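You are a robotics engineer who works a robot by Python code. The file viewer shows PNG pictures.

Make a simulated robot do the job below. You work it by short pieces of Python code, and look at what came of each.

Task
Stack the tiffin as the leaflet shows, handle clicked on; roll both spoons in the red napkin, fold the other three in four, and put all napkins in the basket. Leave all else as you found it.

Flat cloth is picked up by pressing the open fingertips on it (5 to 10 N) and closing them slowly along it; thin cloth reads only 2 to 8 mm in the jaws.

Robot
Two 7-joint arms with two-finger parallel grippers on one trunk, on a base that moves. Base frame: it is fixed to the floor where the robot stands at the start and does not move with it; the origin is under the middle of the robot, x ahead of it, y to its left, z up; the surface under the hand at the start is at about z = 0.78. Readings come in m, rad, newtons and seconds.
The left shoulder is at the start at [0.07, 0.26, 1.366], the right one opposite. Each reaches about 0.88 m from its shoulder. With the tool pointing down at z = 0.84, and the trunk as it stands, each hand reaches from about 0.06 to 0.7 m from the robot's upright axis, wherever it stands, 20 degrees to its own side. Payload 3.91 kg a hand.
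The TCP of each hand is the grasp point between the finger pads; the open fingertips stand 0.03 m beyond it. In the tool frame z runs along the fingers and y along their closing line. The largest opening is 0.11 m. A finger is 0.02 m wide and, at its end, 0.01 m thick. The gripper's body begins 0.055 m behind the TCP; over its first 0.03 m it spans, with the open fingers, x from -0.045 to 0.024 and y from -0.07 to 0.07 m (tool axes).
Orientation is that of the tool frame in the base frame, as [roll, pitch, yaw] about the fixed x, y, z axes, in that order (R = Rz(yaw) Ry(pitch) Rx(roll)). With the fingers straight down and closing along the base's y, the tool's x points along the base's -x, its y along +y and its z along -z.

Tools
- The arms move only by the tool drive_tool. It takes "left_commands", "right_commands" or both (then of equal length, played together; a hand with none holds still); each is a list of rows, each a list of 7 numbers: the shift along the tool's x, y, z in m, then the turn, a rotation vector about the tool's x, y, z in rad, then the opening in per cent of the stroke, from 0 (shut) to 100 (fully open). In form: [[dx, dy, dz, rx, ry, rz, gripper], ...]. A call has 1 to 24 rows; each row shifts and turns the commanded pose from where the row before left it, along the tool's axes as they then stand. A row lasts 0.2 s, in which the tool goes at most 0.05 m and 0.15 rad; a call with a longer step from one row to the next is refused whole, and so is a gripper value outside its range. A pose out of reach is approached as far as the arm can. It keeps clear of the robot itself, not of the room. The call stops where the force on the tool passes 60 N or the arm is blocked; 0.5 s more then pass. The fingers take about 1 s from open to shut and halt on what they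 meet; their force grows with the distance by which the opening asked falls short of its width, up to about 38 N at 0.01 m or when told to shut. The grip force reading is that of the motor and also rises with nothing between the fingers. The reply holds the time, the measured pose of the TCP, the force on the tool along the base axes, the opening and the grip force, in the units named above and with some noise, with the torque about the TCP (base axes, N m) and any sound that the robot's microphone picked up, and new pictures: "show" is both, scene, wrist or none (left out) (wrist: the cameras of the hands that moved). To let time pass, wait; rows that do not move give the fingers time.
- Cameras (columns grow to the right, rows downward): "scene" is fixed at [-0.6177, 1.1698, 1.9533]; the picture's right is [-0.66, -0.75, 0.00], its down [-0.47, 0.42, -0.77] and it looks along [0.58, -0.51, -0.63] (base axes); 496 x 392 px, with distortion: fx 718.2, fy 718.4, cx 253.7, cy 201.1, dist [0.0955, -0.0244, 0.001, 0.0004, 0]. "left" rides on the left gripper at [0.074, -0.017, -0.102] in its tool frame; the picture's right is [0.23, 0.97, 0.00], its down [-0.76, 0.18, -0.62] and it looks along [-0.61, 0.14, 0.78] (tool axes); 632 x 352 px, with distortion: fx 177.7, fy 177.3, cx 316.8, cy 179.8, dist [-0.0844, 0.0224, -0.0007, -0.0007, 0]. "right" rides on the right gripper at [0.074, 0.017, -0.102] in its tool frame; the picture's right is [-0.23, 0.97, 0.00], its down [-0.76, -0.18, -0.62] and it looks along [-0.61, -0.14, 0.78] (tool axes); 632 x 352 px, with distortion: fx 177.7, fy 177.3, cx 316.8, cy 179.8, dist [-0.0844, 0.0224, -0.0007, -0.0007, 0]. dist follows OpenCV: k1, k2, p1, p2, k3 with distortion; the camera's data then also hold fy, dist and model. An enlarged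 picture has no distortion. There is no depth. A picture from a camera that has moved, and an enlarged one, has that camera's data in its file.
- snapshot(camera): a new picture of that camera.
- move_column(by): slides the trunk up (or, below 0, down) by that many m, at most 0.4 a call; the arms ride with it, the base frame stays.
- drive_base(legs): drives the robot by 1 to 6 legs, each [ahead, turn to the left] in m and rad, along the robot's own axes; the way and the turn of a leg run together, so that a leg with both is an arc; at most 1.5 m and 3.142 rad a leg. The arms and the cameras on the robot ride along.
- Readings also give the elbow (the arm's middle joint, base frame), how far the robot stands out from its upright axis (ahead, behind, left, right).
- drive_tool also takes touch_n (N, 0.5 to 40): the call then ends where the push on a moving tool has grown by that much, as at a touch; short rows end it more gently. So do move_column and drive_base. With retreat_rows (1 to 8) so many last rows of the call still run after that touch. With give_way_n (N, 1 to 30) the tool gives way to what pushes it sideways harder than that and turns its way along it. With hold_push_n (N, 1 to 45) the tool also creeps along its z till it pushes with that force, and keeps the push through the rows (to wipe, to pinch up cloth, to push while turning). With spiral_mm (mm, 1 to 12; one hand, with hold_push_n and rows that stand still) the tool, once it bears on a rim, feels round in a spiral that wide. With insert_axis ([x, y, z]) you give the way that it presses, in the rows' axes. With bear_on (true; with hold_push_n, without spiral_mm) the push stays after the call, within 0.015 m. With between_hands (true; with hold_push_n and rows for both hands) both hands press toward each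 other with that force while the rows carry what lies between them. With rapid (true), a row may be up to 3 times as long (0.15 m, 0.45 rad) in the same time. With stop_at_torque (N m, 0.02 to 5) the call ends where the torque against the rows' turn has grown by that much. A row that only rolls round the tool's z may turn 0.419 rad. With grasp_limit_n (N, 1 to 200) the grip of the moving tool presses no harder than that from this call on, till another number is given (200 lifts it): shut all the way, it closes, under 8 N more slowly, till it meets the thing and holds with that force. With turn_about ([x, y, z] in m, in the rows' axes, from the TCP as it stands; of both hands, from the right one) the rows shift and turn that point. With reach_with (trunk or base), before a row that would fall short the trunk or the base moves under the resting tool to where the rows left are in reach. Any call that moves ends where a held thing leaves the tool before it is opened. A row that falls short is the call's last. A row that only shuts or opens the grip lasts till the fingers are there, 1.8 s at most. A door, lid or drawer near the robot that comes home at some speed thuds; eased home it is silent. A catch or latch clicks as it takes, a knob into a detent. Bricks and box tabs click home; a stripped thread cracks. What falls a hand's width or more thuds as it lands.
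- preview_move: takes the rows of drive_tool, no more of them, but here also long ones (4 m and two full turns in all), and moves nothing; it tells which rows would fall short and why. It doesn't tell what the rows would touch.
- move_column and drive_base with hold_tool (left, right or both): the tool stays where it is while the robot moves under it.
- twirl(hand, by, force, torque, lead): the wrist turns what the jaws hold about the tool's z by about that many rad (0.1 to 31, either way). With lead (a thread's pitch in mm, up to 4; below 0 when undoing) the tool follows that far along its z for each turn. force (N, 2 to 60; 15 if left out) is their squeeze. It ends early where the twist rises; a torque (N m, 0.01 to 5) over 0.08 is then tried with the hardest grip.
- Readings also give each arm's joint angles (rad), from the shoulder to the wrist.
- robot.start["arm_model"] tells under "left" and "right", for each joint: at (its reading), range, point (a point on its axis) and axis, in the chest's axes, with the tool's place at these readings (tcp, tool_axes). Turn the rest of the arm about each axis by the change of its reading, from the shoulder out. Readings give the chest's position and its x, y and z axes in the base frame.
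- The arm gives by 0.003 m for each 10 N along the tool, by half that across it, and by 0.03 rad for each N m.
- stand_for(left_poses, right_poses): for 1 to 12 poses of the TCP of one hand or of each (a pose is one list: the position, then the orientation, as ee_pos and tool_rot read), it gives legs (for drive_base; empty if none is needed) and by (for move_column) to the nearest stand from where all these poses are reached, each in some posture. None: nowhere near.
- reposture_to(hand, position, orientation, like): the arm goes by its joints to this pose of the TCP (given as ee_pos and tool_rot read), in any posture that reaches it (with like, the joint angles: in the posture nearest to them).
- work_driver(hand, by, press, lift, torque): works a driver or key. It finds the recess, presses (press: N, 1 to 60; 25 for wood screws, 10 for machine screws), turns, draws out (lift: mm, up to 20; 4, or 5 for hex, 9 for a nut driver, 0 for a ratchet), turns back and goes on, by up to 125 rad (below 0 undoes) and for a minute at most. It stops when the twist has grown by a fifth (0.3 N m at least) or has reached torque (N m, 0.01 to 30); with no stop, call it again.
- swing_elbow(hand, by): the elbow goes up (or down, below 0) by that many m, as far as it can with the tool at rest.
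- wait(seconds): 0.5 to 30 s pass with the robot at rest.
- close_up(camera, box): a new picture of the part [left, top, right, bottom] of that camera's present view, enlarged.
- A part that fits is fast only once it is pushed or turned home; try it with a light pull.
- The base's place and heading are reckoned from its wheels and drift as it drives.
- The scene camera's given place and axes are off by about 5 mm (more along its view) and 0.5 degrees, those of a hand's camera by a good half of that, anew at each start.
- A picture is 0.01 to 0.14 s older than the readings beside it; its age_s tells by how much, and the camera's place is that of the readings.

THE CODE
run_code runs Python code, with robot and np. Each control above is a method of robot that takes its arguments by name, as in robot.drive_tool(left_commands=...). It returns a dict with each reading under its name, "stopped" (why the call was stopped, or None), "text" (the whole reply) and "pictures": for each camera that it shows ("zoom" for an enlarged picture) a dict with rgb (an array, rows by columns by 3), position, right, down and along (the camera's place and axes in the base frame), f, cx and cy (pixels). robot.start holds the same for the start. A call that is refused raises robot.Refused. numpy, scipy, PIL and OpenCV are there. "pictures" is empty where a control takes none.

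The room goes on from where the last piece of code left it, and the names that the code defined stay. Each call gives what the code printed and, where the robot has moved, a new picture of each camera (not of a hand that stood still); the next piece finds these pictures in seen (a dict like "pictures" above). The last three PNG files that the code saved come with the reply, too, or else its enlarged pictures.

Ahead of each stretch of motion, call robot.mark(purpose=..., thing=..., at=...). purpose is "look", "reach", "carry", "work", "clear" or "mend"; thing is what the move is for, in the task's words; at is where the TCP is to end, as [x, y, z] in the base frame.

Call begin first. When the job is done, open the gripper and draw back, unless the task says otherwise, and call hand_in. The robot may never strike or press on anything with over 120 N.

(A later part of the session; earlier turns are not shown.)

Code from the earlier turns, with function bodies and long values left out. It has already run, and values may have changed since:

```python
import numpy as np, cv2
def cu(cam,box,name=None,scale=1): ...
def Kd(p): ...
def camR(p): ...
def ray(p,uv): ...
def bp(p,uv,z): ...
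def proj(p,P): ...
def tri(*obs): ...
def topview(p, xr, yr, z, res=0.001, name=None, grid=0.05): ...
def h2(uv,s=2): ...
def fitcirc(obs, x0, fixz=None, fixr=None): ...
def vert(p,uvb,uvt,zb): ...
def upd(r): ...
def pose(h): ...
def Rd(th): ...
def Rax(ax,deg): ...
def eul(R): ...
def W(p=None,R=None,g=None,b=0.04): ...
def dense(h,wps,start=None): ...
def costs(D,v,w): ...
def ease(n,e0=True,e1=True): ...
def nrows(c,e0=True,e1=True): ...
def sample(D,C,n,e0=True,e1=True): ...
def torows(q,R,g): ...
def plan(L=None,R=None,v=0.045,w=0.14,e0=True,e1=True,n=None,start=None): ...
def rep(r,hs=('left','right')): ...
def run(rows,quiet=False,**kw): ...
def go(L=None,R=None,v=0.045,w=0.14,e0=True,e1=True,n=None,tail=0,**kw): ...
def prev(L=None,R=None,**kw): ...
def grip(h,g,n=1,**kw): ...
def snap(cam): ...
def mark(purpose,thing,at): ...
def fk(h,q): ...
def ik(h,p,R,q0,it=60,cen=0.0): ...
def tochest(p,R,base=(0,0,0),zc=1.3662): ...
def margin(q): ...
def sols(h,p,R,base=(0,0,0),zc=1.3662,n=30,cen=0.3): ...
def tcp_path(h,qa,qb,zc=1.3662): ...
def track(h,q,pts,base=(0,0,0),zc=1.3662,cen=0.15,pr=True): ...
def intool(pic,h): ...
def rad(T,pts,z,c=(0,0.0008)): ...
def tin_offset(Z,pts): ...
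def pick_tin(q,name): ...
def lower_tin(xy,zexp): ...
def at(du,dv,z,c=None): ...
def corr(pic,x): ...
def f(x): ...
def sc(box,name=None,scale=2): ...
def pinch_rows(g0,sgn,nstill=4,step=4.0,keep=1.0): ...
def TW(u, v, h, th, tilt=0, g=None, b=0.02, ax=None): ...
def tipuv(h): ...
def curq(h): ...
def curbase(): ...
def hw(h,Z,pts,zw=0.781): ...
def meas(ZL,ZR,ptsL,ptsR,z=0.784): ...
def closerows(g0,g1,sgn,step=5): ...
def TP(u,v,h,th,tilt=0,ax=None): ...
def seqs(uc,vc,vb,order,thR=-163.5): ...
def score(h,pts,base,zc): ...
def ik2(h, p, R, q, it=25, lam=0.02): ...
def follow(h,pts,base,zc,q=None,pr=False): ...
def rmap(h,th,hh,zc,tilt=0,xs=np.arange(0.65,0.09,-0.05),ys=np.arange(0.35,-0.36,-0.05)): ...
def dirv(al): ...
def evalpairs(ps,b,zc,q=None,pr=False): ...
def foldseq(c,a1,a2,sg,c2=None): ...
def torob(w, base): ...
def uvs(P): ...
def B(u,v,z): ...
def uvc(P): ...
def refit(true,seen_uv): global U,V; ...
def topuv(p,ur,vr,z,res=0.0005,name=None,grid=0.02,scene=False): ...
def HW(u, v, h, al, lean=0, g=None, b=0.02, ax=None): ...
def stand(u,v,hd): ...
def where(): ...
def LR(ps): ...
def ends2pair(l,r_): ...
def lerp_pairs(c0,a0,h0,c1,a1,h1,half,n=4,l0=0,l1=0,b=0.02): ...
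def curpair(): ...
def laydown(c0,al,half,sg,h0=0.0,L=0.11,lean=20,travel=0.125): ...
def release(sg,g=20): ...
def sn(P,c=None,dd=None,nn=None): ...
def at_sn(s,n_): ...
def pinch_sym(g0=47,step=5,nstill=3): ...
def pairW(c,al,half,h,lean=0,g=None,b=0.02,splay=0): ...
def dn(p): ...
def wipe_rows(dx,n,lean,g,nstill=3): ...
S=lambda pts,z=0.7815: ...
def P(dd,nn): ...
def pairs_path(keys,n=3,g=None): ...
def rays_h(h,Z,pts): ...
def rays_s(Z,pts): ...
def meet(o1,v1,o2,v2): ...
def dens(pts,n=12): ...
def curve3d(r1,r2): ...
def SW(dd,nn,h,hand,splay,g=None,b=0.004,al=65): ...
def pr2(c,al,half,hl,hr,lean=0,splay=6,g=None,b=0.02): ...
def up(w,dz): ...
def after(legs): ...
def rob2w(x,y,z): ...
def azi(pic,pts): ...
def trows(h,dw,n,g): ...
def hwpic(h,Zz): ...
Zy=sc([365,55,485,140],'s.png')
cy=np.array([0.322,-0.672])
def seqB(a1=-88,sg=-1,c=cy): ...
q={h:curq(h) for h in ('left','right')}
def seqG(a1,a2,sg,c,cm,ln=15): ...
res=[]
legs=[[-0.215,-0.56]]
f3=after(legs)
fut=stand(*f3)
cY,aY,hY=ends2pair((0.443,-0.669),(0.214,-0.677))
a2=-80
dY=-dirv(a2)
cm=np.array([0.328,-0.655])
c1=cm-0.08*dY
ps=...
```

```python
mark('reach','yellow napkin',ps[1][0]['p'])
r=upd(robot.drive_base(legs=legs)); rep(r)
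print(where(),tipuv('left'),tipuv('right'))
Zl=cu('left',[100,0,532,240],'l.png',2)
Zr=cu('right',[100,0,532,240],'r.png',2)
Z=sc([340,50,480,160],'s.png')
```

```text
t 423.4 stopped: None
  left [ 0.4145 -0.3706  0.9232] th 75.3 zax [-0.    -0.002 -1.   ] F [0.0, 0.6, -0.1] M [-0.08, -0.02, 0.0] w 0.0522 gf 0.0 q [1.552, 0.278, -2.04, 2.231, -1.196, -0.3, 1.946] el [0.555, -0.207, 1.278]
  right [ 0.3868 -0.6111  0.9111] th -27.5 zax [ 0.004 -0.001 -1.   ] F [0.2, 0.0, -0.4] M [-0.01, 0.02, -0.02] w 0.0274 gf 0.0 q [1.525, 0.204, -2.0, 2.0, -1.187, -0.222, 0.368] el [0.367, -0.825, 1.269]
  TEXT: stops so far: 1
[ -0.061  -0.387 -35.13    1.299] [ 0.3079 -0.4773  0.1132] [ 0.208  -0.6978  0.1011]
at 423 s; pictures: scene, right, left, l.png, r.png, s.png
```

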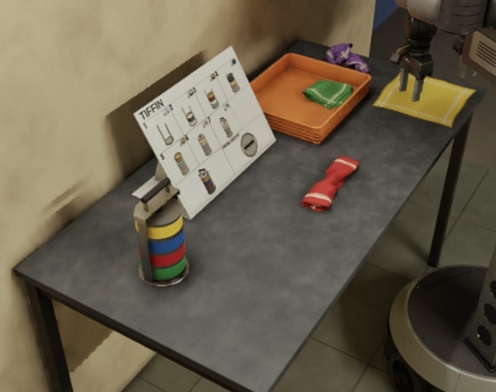

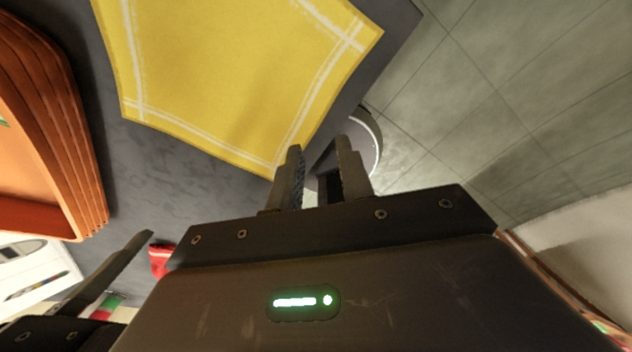

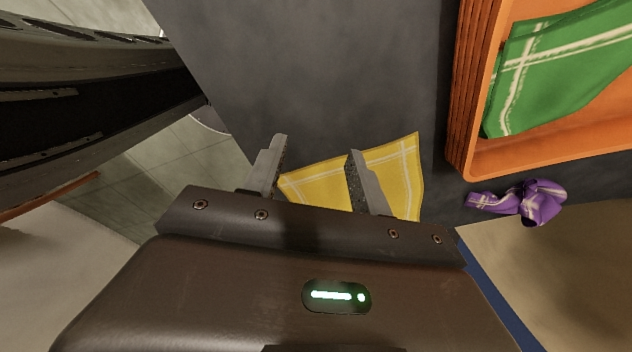

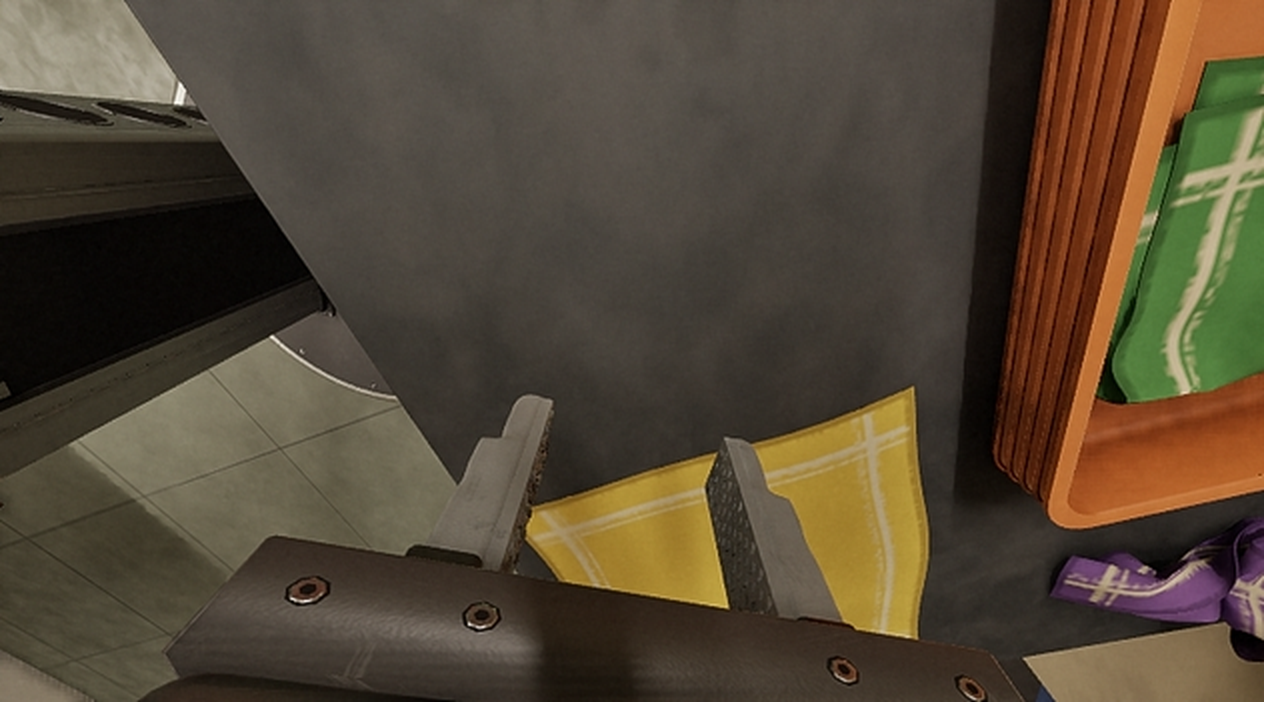

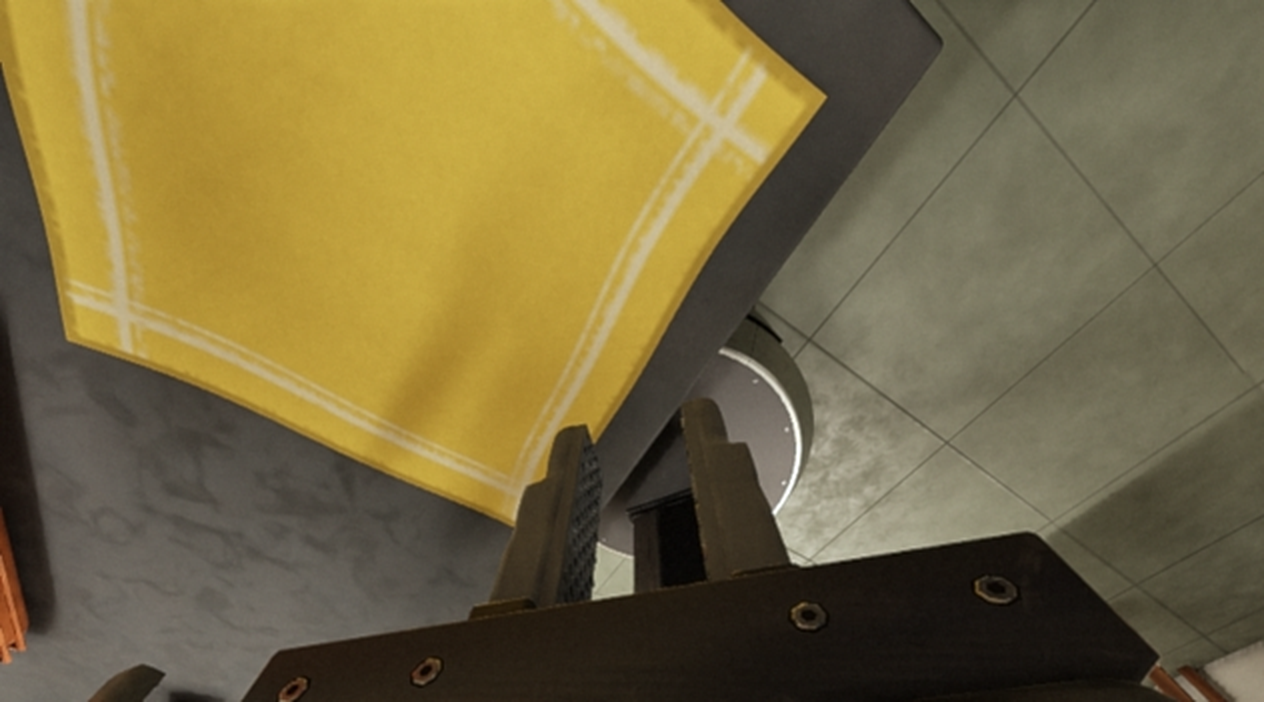

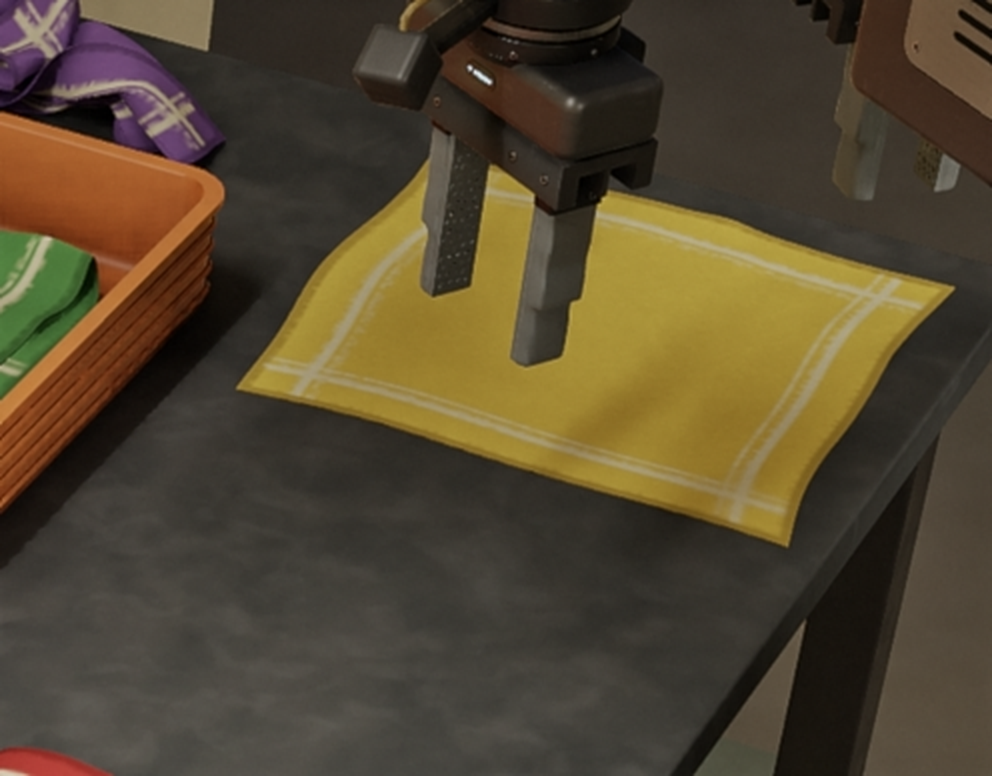

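```python
sR=hw('right',Zr,[(67,340),(827,97)],0.7815); sL=hw('left',Zl,[(913,386)],0.7815)
tS=uvs(bp(Z,h2([(237,388),(956,287),(789,547)]),0.7815))
print(sR.round(4),sL.round(4),tS.round(4))
print('table corner',hw('right',Zr,[(943,43)],0.78))
refit([tS[0],tS[1],tS[0]],[sR[0],sR[1],sL[0]])
print(where())
print('near edge',hw('right',Zr,[(760,182),(720,240),(660,345),(600,435)],0.7815).round(4).tolist())
print('far edge',hw('right',Zr,[(0,60),(30,165),(50,250)],0.7815).round(4).tolist(),hw('left',Zl,[(928,520),(925,590),(918,635)],0.7815).round(4).tolist())
```

```text
[[ 0.4407 -0.555   0.7815]
 [ 0.1964 -0.8067  0.7815]] [[ 0.4387 -0.5511  0.7815]] [[ 0.442  -0.5445  0.7815]
 [ 0.2007 -0.8017  0.7815]
 [ 0.1903 -0.5517  0.7815]]
table corner [[ 0.1722 -0.838   0.78  ]]
{'O': array([-0.0197, -0.0123,  0.    ]), 'TH': np.float64(17.177734999618806)} res [[0.0008, -0.0023], [0.0005, 0.0006], [-0.0013, 0.0017]]
[ -0.061  -0.384 -34.486   1.299]
near edge [[0.2049, -0.7692, 0.7815], [0.2058, -0.7452, 0.7815], [0.2026, -0.6957, 0.7815], [0.203, -0.6389, 0.7815]]
far edge [[0.4541, -0.6535, 0.7815], [0.449, -0.6218, 0.7815], [0.4455, -0.5896, 0.7815]] [[0.4521, -0.6419, 0.7815], [0.4528, -0.711, 0.7815], [0.4496, -0.7645, 0.7815]]
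at 423 s; pictures: none, as the robot has not moved
```

```python
cY,aY,hY=ends2pair((0.442,-0.6687),(0.214,-0.6765))
pe=pairW(cY,aY,hY,0.0025,g=47); pu=pairW(cY,aY,hY,0.035,g=47,b=0.015)
Ls=[HW(0.40,-0.62,0.09,20,g=47,b=0.04),pu[0],pe[0]]
Rs=[HW(0.212,-0.685,0.075,-115,g=47,b=0.03),pu[1],pe[1]]
rr=prev(L=Ls,R=Rs,v=0.045)
if 'fall short' not in rr['text']:
    r=go(L=Ls,R=Rs,v=0.045)
    print(tipuv('left'),tipuv('right'))
    Zl=cu('left',[120,60,520,260],'l.png',2)
    Zr=cu('right',[120,60,520,260],'r.png',2)
    Z=sc([360,55,485,150],'s.png')
```

```text
20 rows; every row is in reach
t 427.9 stopped: None
  left [ 0.6    -0.521   0.8129] th 19.3 zax [-0.001  0.002 -1.   ] F [-0.1, 0.4, -0.1] M [-0.07, -0.03, 0.0] w 0.0522 gf 0.0 q [1.372, -0.122, -2.238, 0.892, -0.935, 0.218, 0.222] el [0.502, -0.344, 1.207]
  right [ 0.3836 -0.5961  0.8128] th -160.8 zax [-0.006  0.002 -1.   ] F [-0.2, -0.4, -0.2] M [0.03, -0.03, -0.01] w 0.0526 gf 0.1 q [1.241, 0.185, -1.951, 1.747, -1.189, -0.389, 2.482] el [0.348, -0.811, 1.166]
  TEXT: left joints allow a turn about the tool's z of: [3.491, -5.236] | right joints allow a turn about the tool's z of: [0.524, -5.76] | stops so far: 1
[ 0.4419 -0.669   0.0029] [ 0.2128 -0.6767  0.0028]
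at 428 s; pictures: scene, right, left, l.png, r.png, s.png
```

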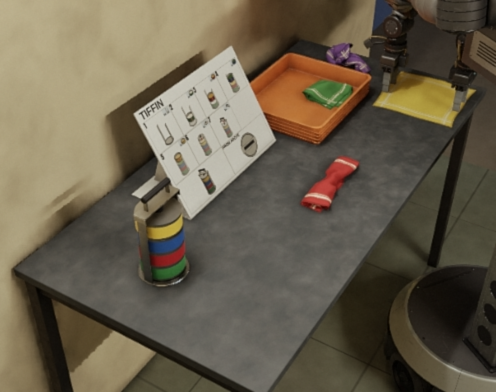

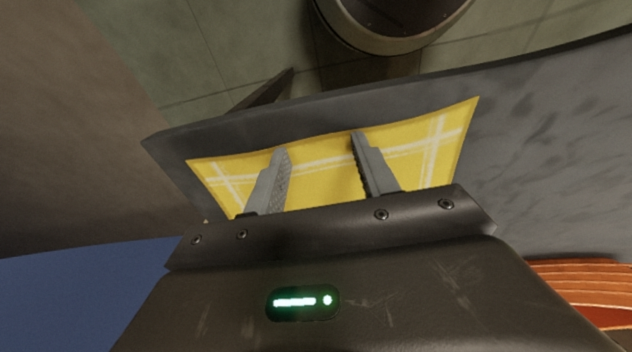

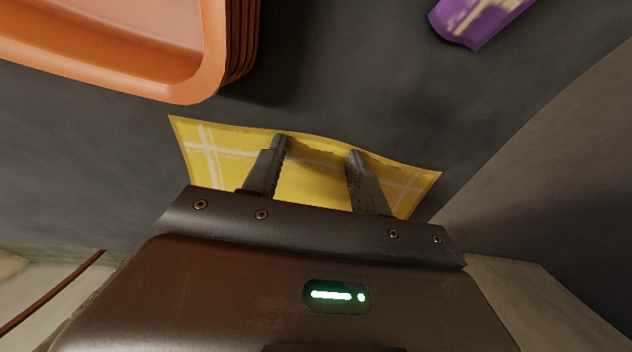

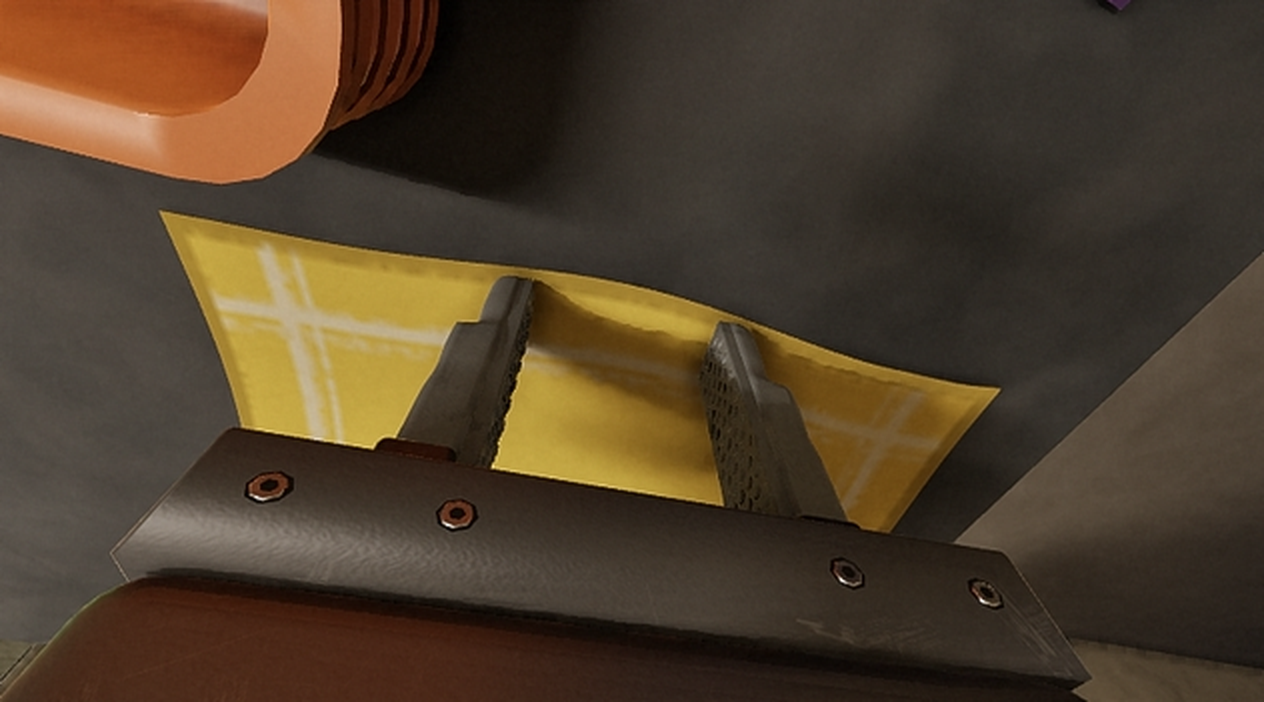

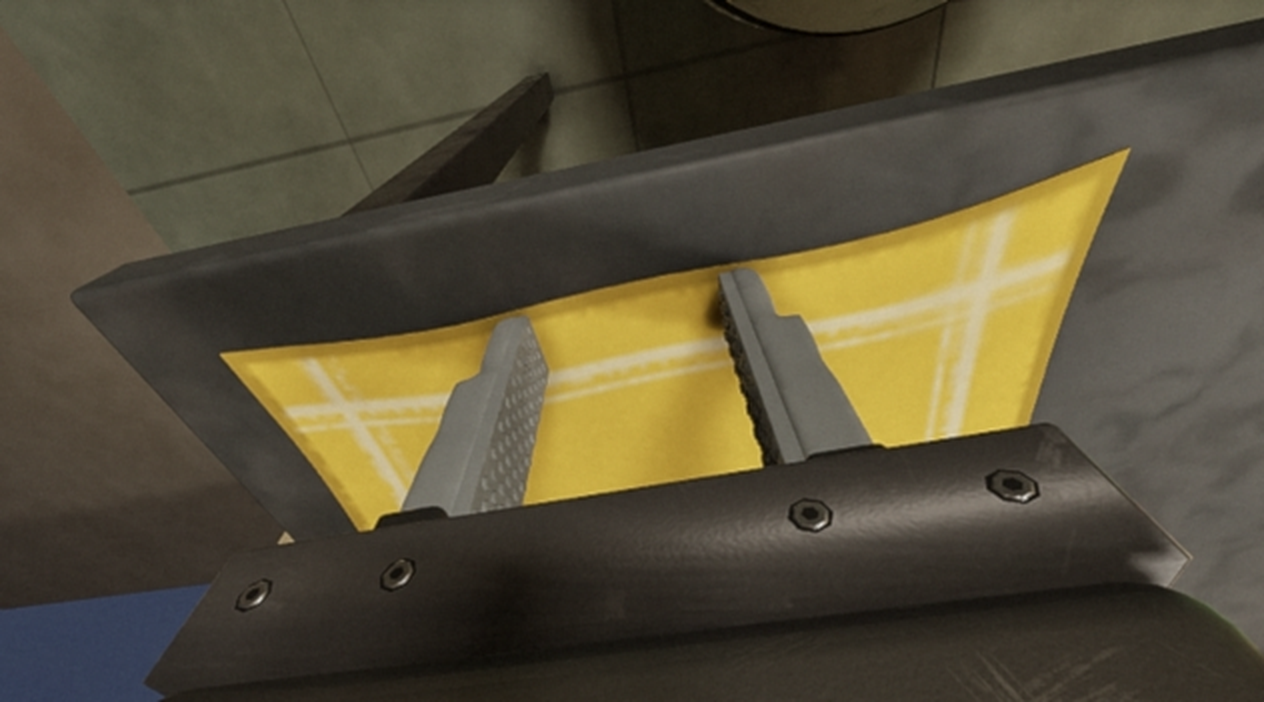

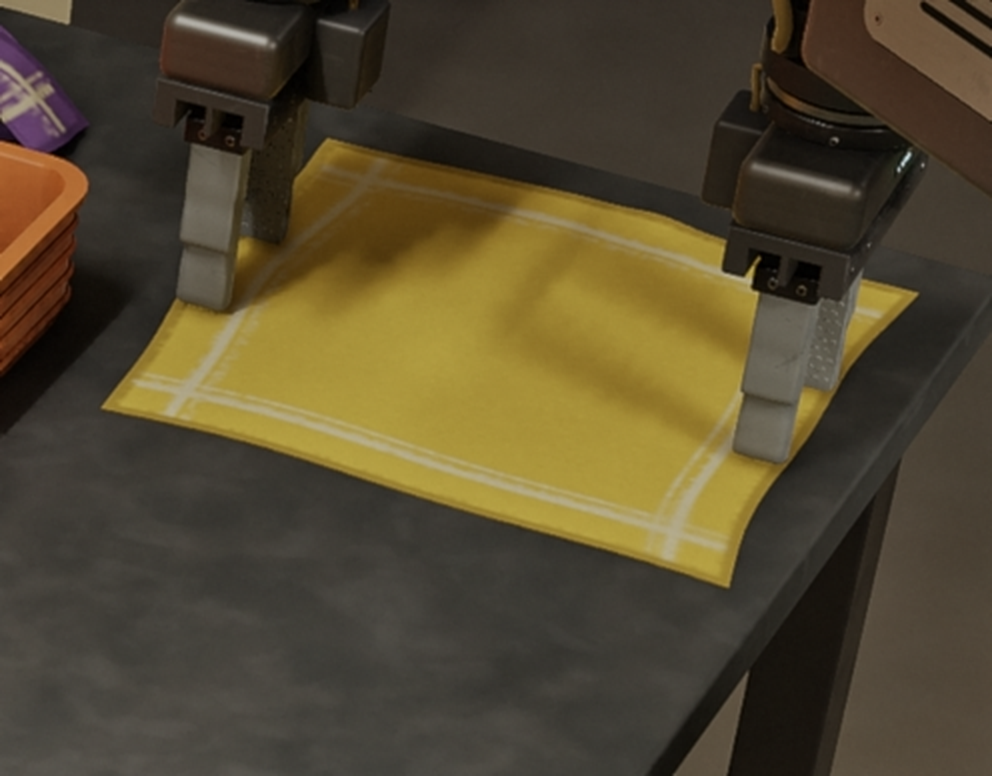

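```python
print(hw('left',Zl,[(159,211),(1001,388)],0.7815).round(4).tolist(),hw('right',Zr,[(1131,148),(220,353)],0.7815).round(4).tolist())
mark('work','yellow napkin',pose('left')[0])
r=run({'left':pinch_rows(47,+1,4,keep=0.5),'right':pinch_rows(47,-1,4,keep=0.5)},hold_push_n=6.5)
print(tipuv('left'),tipuv('right'))
Zl=cu('left',[120,60,520,260],'l.png',2)
Zr=cu('right',[120,60,520,260],'r.png',2)
Z=sc([360,55,485,150],'s.png')
```

```text
[[0.4437, -0.5479, 0.7815], [0.4539, -0.79, 0.7815]] [[0.1893, -0.5535, 0.7815], [0.1979, -0.7997, 0.7815]]
t 432.0 stopped: None
  left [ 0.6035 -0.5322  0.8112] th 19.3 zax [ 0.005  0.002 -1.   ] F [-0.4, 1.5, 8.5] M [-0.03, 0.01, -0.01] w 0.0022 gf 19.6 q [1.351, -0.175, -2.262, 0.787, -0.939, 0.265, 0.195] el [0.491, -0.361, 1.2]
  right [ 0.3875 -0.6057  0.8113] th -160.8 zax [ 0.002  0.001 -1.   ] F [0.0, 0.3, 4.5] M [0.01, 0.02, -0.02] w 0.0022 gf 13.3 q [1.239, 0.209, -1.95, 1.737, -1.176, -0.393, 2.443] el [0.345, -0.819, 1.166]
  TEXT: left joints allow a turn about the tool's z of: [3.316, -5.061] | right joints allow a turn about the tool's z of: [0.524, -5.585] | stops so far: 1
[ 0.4421 -0.6807  0.0012] [ 0.2139 -0.6872  0.0013]
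at 432 s; pictures: scene, right, left, l.png, r.png, s.png
```

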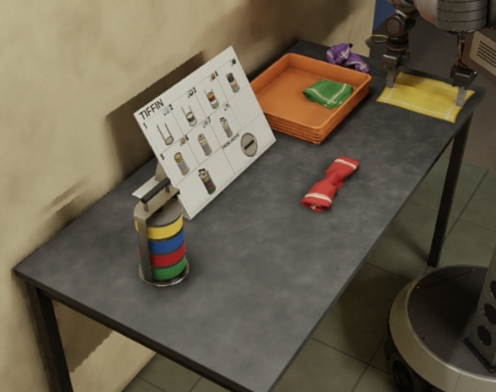

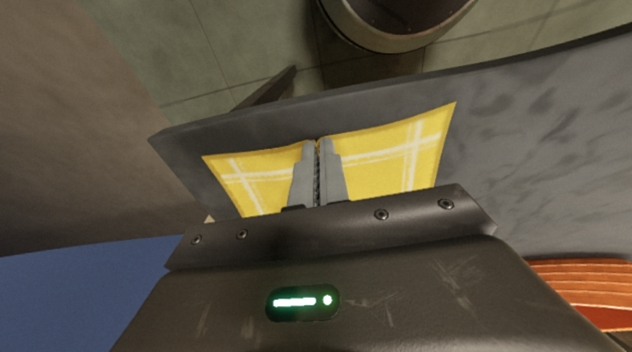

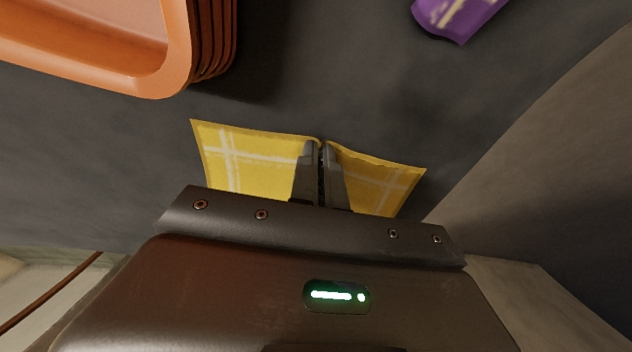

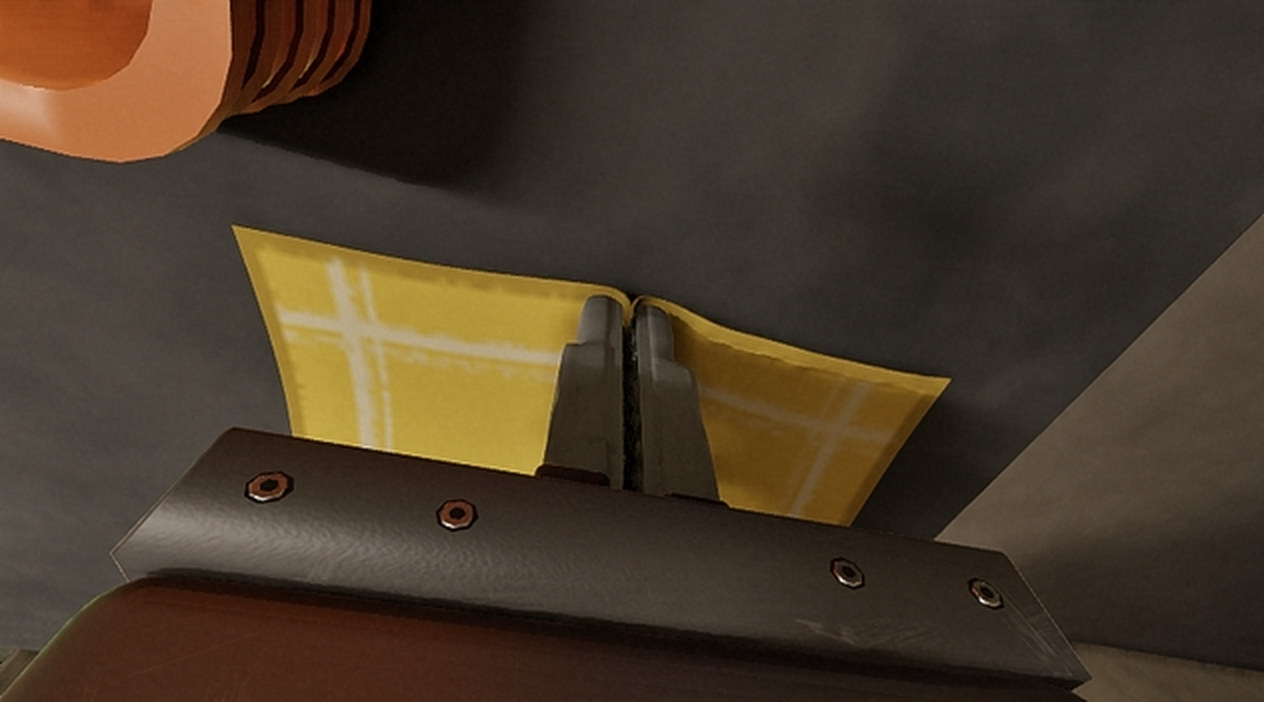

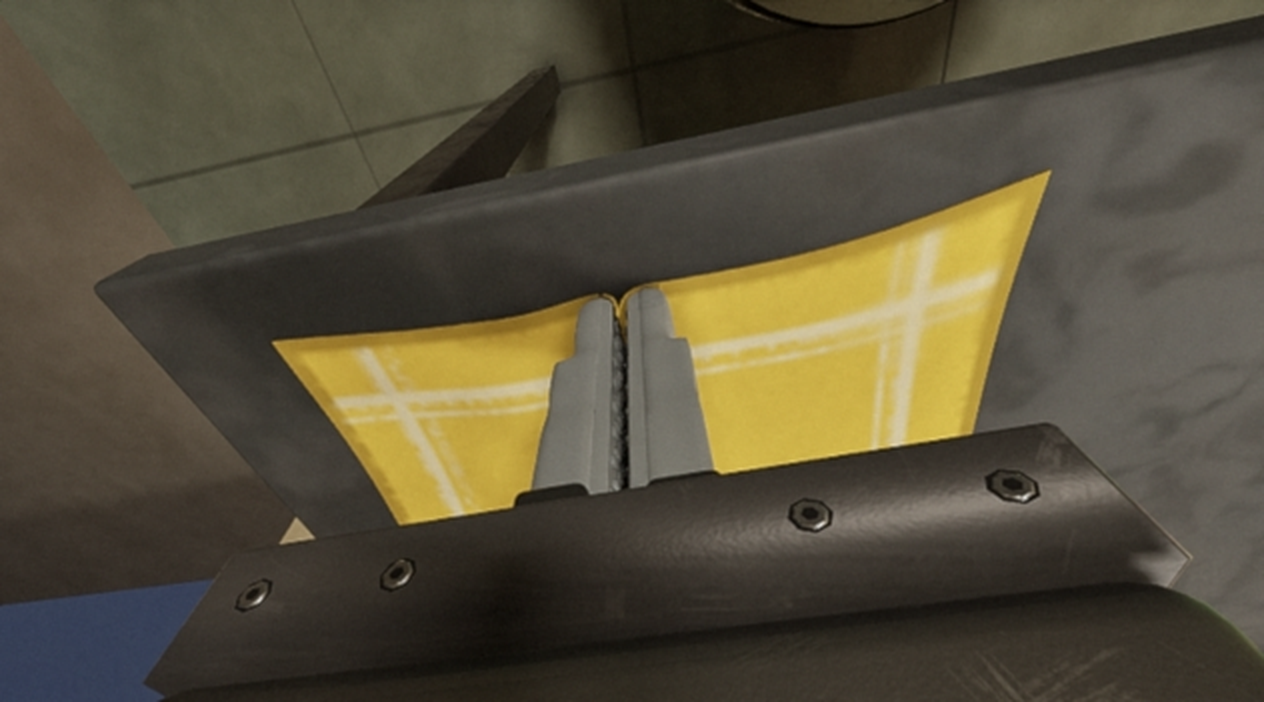

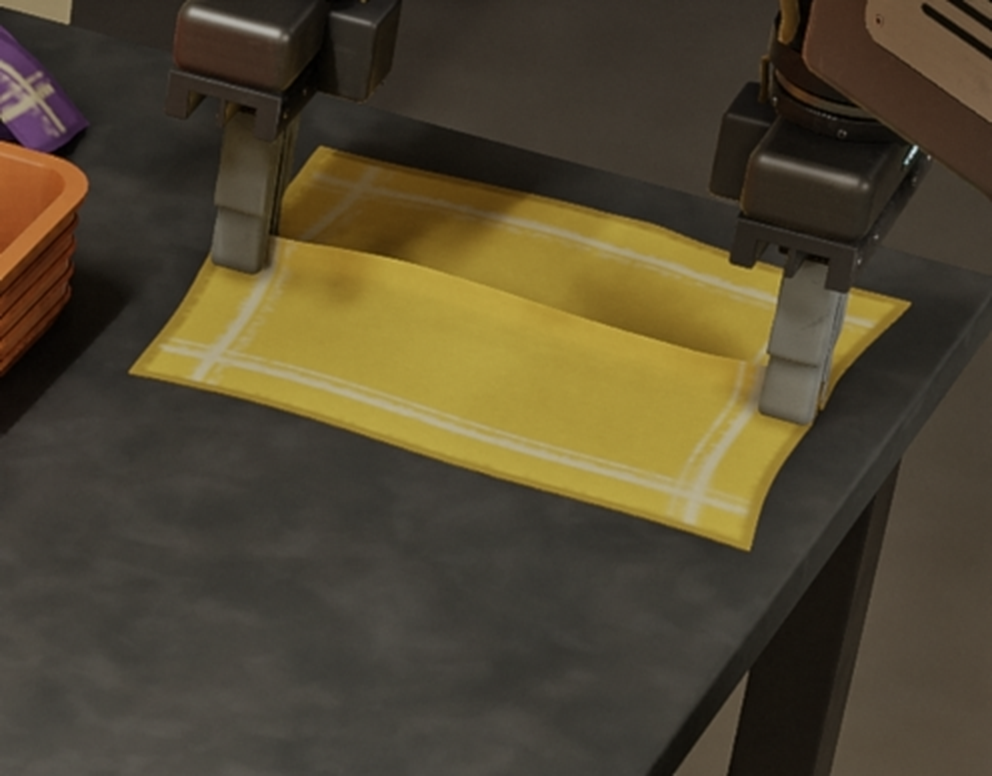

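```python
cc,aa,hh=curpair(); d_=dirv(aa)
S_=uvs(bp(Z,h2([(129,374),(752,549),(322,146),(911,302)]),0.7815))
print('left half',((S_[:2,:2]-cc)@d_).round(4),'right half',((S_[2:,:2]-cc)@d_).round(4))
a2=-80; dY=-dirv(a2); cm=np.array([0.325,-0.645]); c1=cm-0.075*dY; HF=hh+0.0005
ps=[pairW(cc,aa,HF,0.03,b=0.015),pairW(cc*0.7+c1*0.3,aa*0.8+a2*0.2,HF,0.105,b=0.02),pairW(c1,a2,HF,0.125,b=0.004)]
ld=laydown(c1,a2,HF,-1,L=0.108,lean=12,travel=0.12)
rr=prev(**LR(ps+ld),v=0.035)
if 'fall short' not in rr['text']:
    r=go(**LR(ps),v=0.035,quiet=True)
    Zl=cu('left',[200,60,440,195],'l.png',2)
    Zr=cu('right',[200,60,440,195],'r.png',2)
    Z=sc([360,35,485,130],'s.png')
```

```text
left half [-0.1075 -0.1057] right half [0.105 0.105]
11 rows; every row is in reach
at 434 s; pictures: scene, right, left, l.png, r.png, s.png
```

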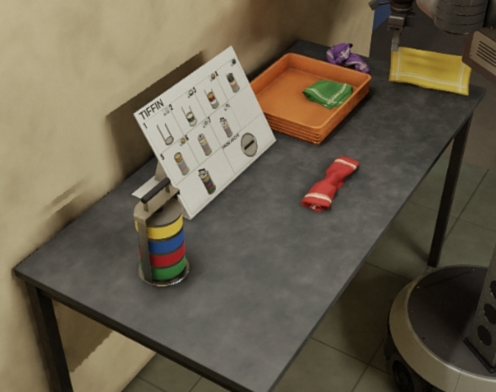

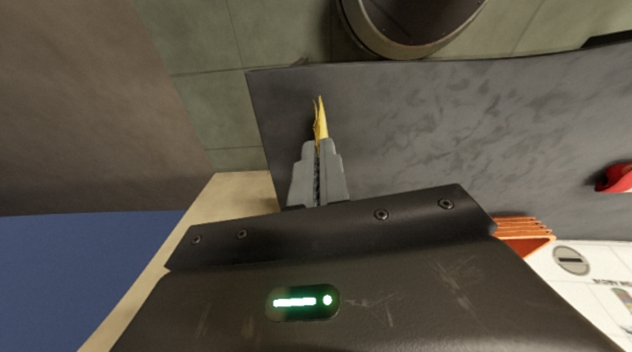

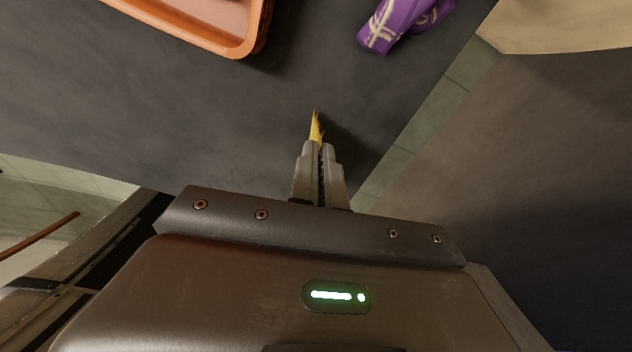

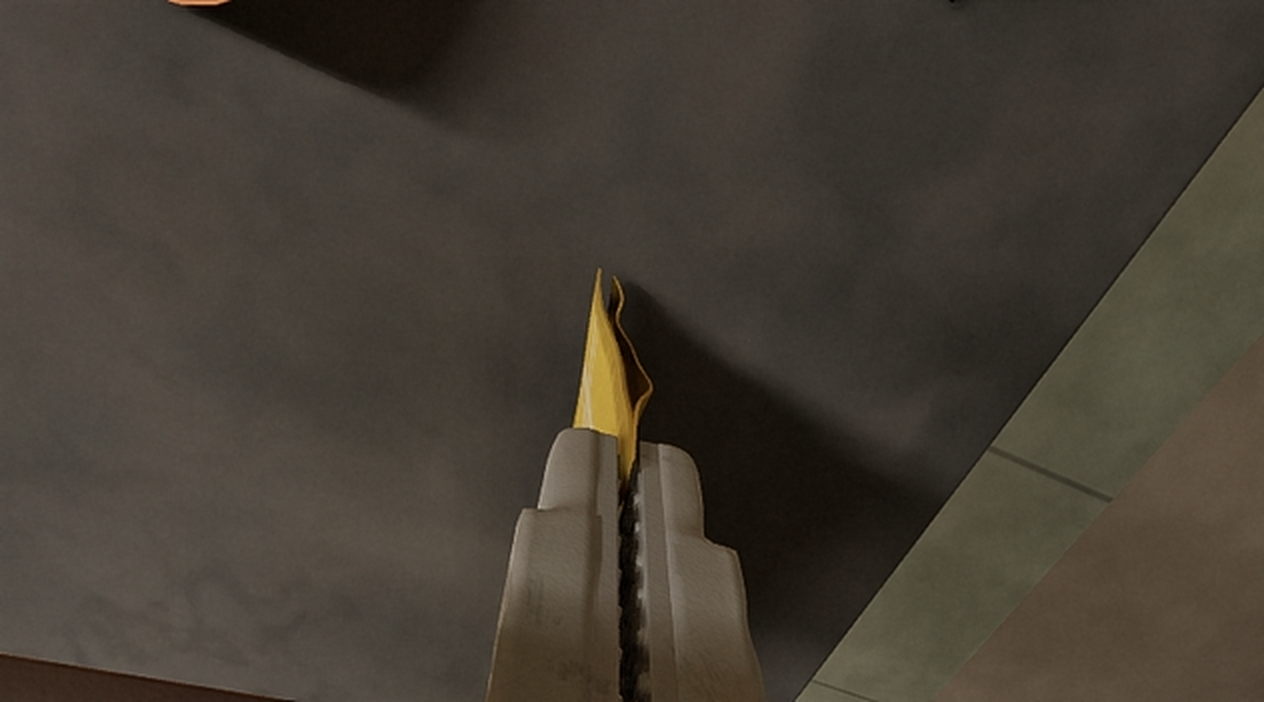

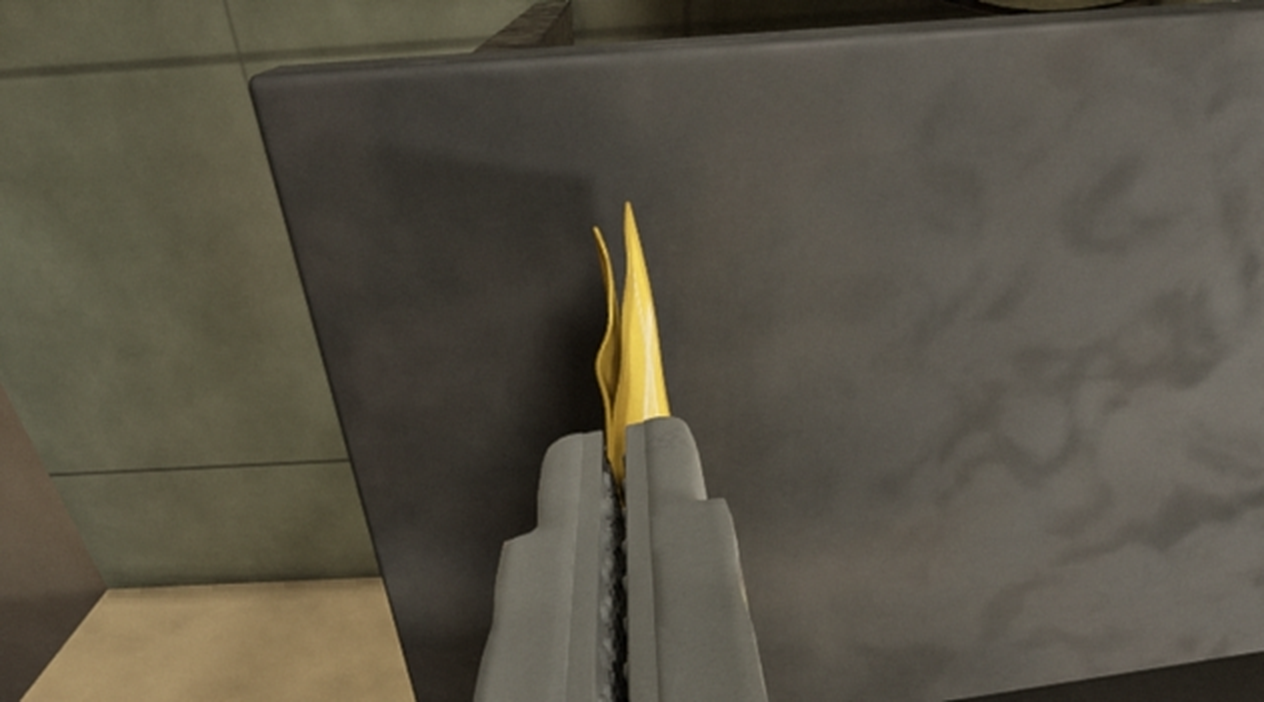

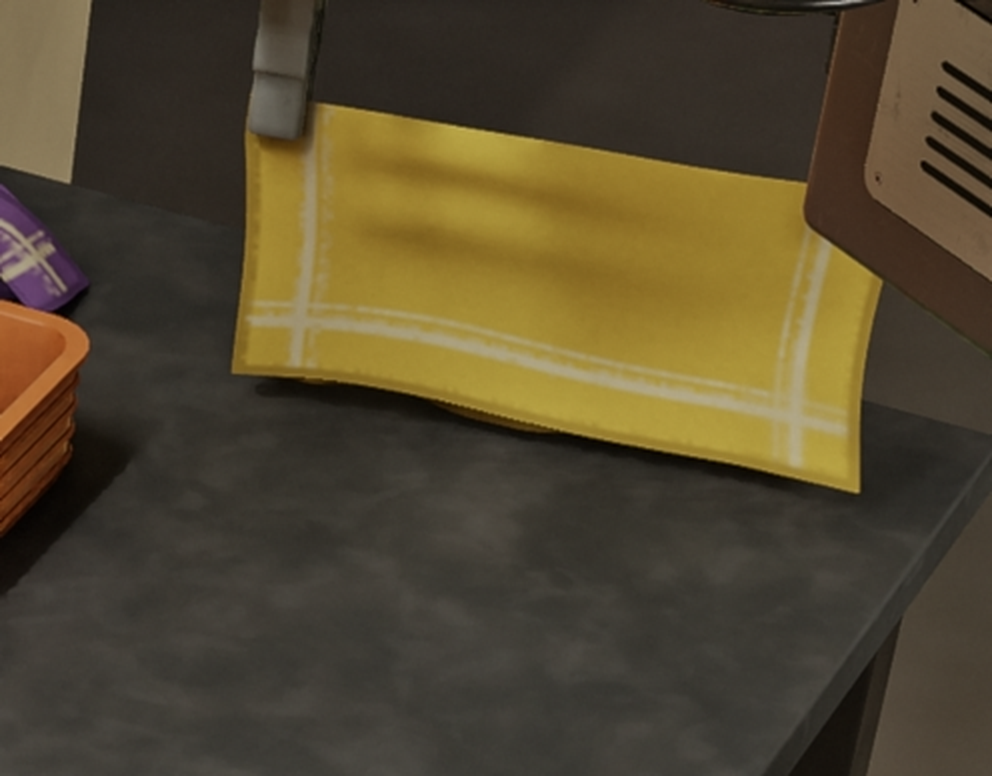

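```python
ld=laydown(c1,a2,HF,-1,L=0.108,lean=18,travel=0.12)
rr=prev(**LR(ld),v=0.03)
if 'fall short' in rr['text']: ld=laydown(c1,a2,HF,-1,L=0.108,lean=12,travel=0.12)
r=go(**LR(ld),v=0.03,quiet=True)
r=run(release(-1))
print(tipuv('left'),tipuv('right'))
Zl=cu('left',[200,60,480,218],'l.png',2)
Zr=cu('right',[160,60,440,218],'r.png',2)
Z=sc([360,55,485,150],'s.png')
```

```text
8 rows; every row is in reach
t 437.7 stopped: None
  left [ 0.552  -0.4191  0.8259] th 27.3 zax [ 0.141 -0.268 -0.953] F [0.0, 0.4, 0.0] M [-0.06, -0.05, 0.0] w 0.0223 gf 0.0 q [1.342, 0.422, -2.058, 1.702, -0.717, -0.403, 0.358] el [0.545, -0.148, 1.204]
  right [ 0.3482 -0.5237  0.8259] th -152.9 zax [ 0.143 -0.275 -0.951] F [0.4, -0.1, 0.1] M [0.0, 0.04, -0.03] w 0.0223 gf 0.0 q [1.332, -0.304, -2.224, 1.778, -1.37, -0.408, 2.983] el [0.388, -0.637, 1.197]
  TEXT: left joints allow a turn about the tool's z of: [3.491, -2.967] | right joints allow a turn about the tool's z of: [0.0, -5.934] | stops so far: 1
[ 0.4278 -0.5664  0.0173] [ 0.2022 -0.6064  0.0174]
at 438 s; pictures: scene, right, left, l.png, r.png, s.png
```

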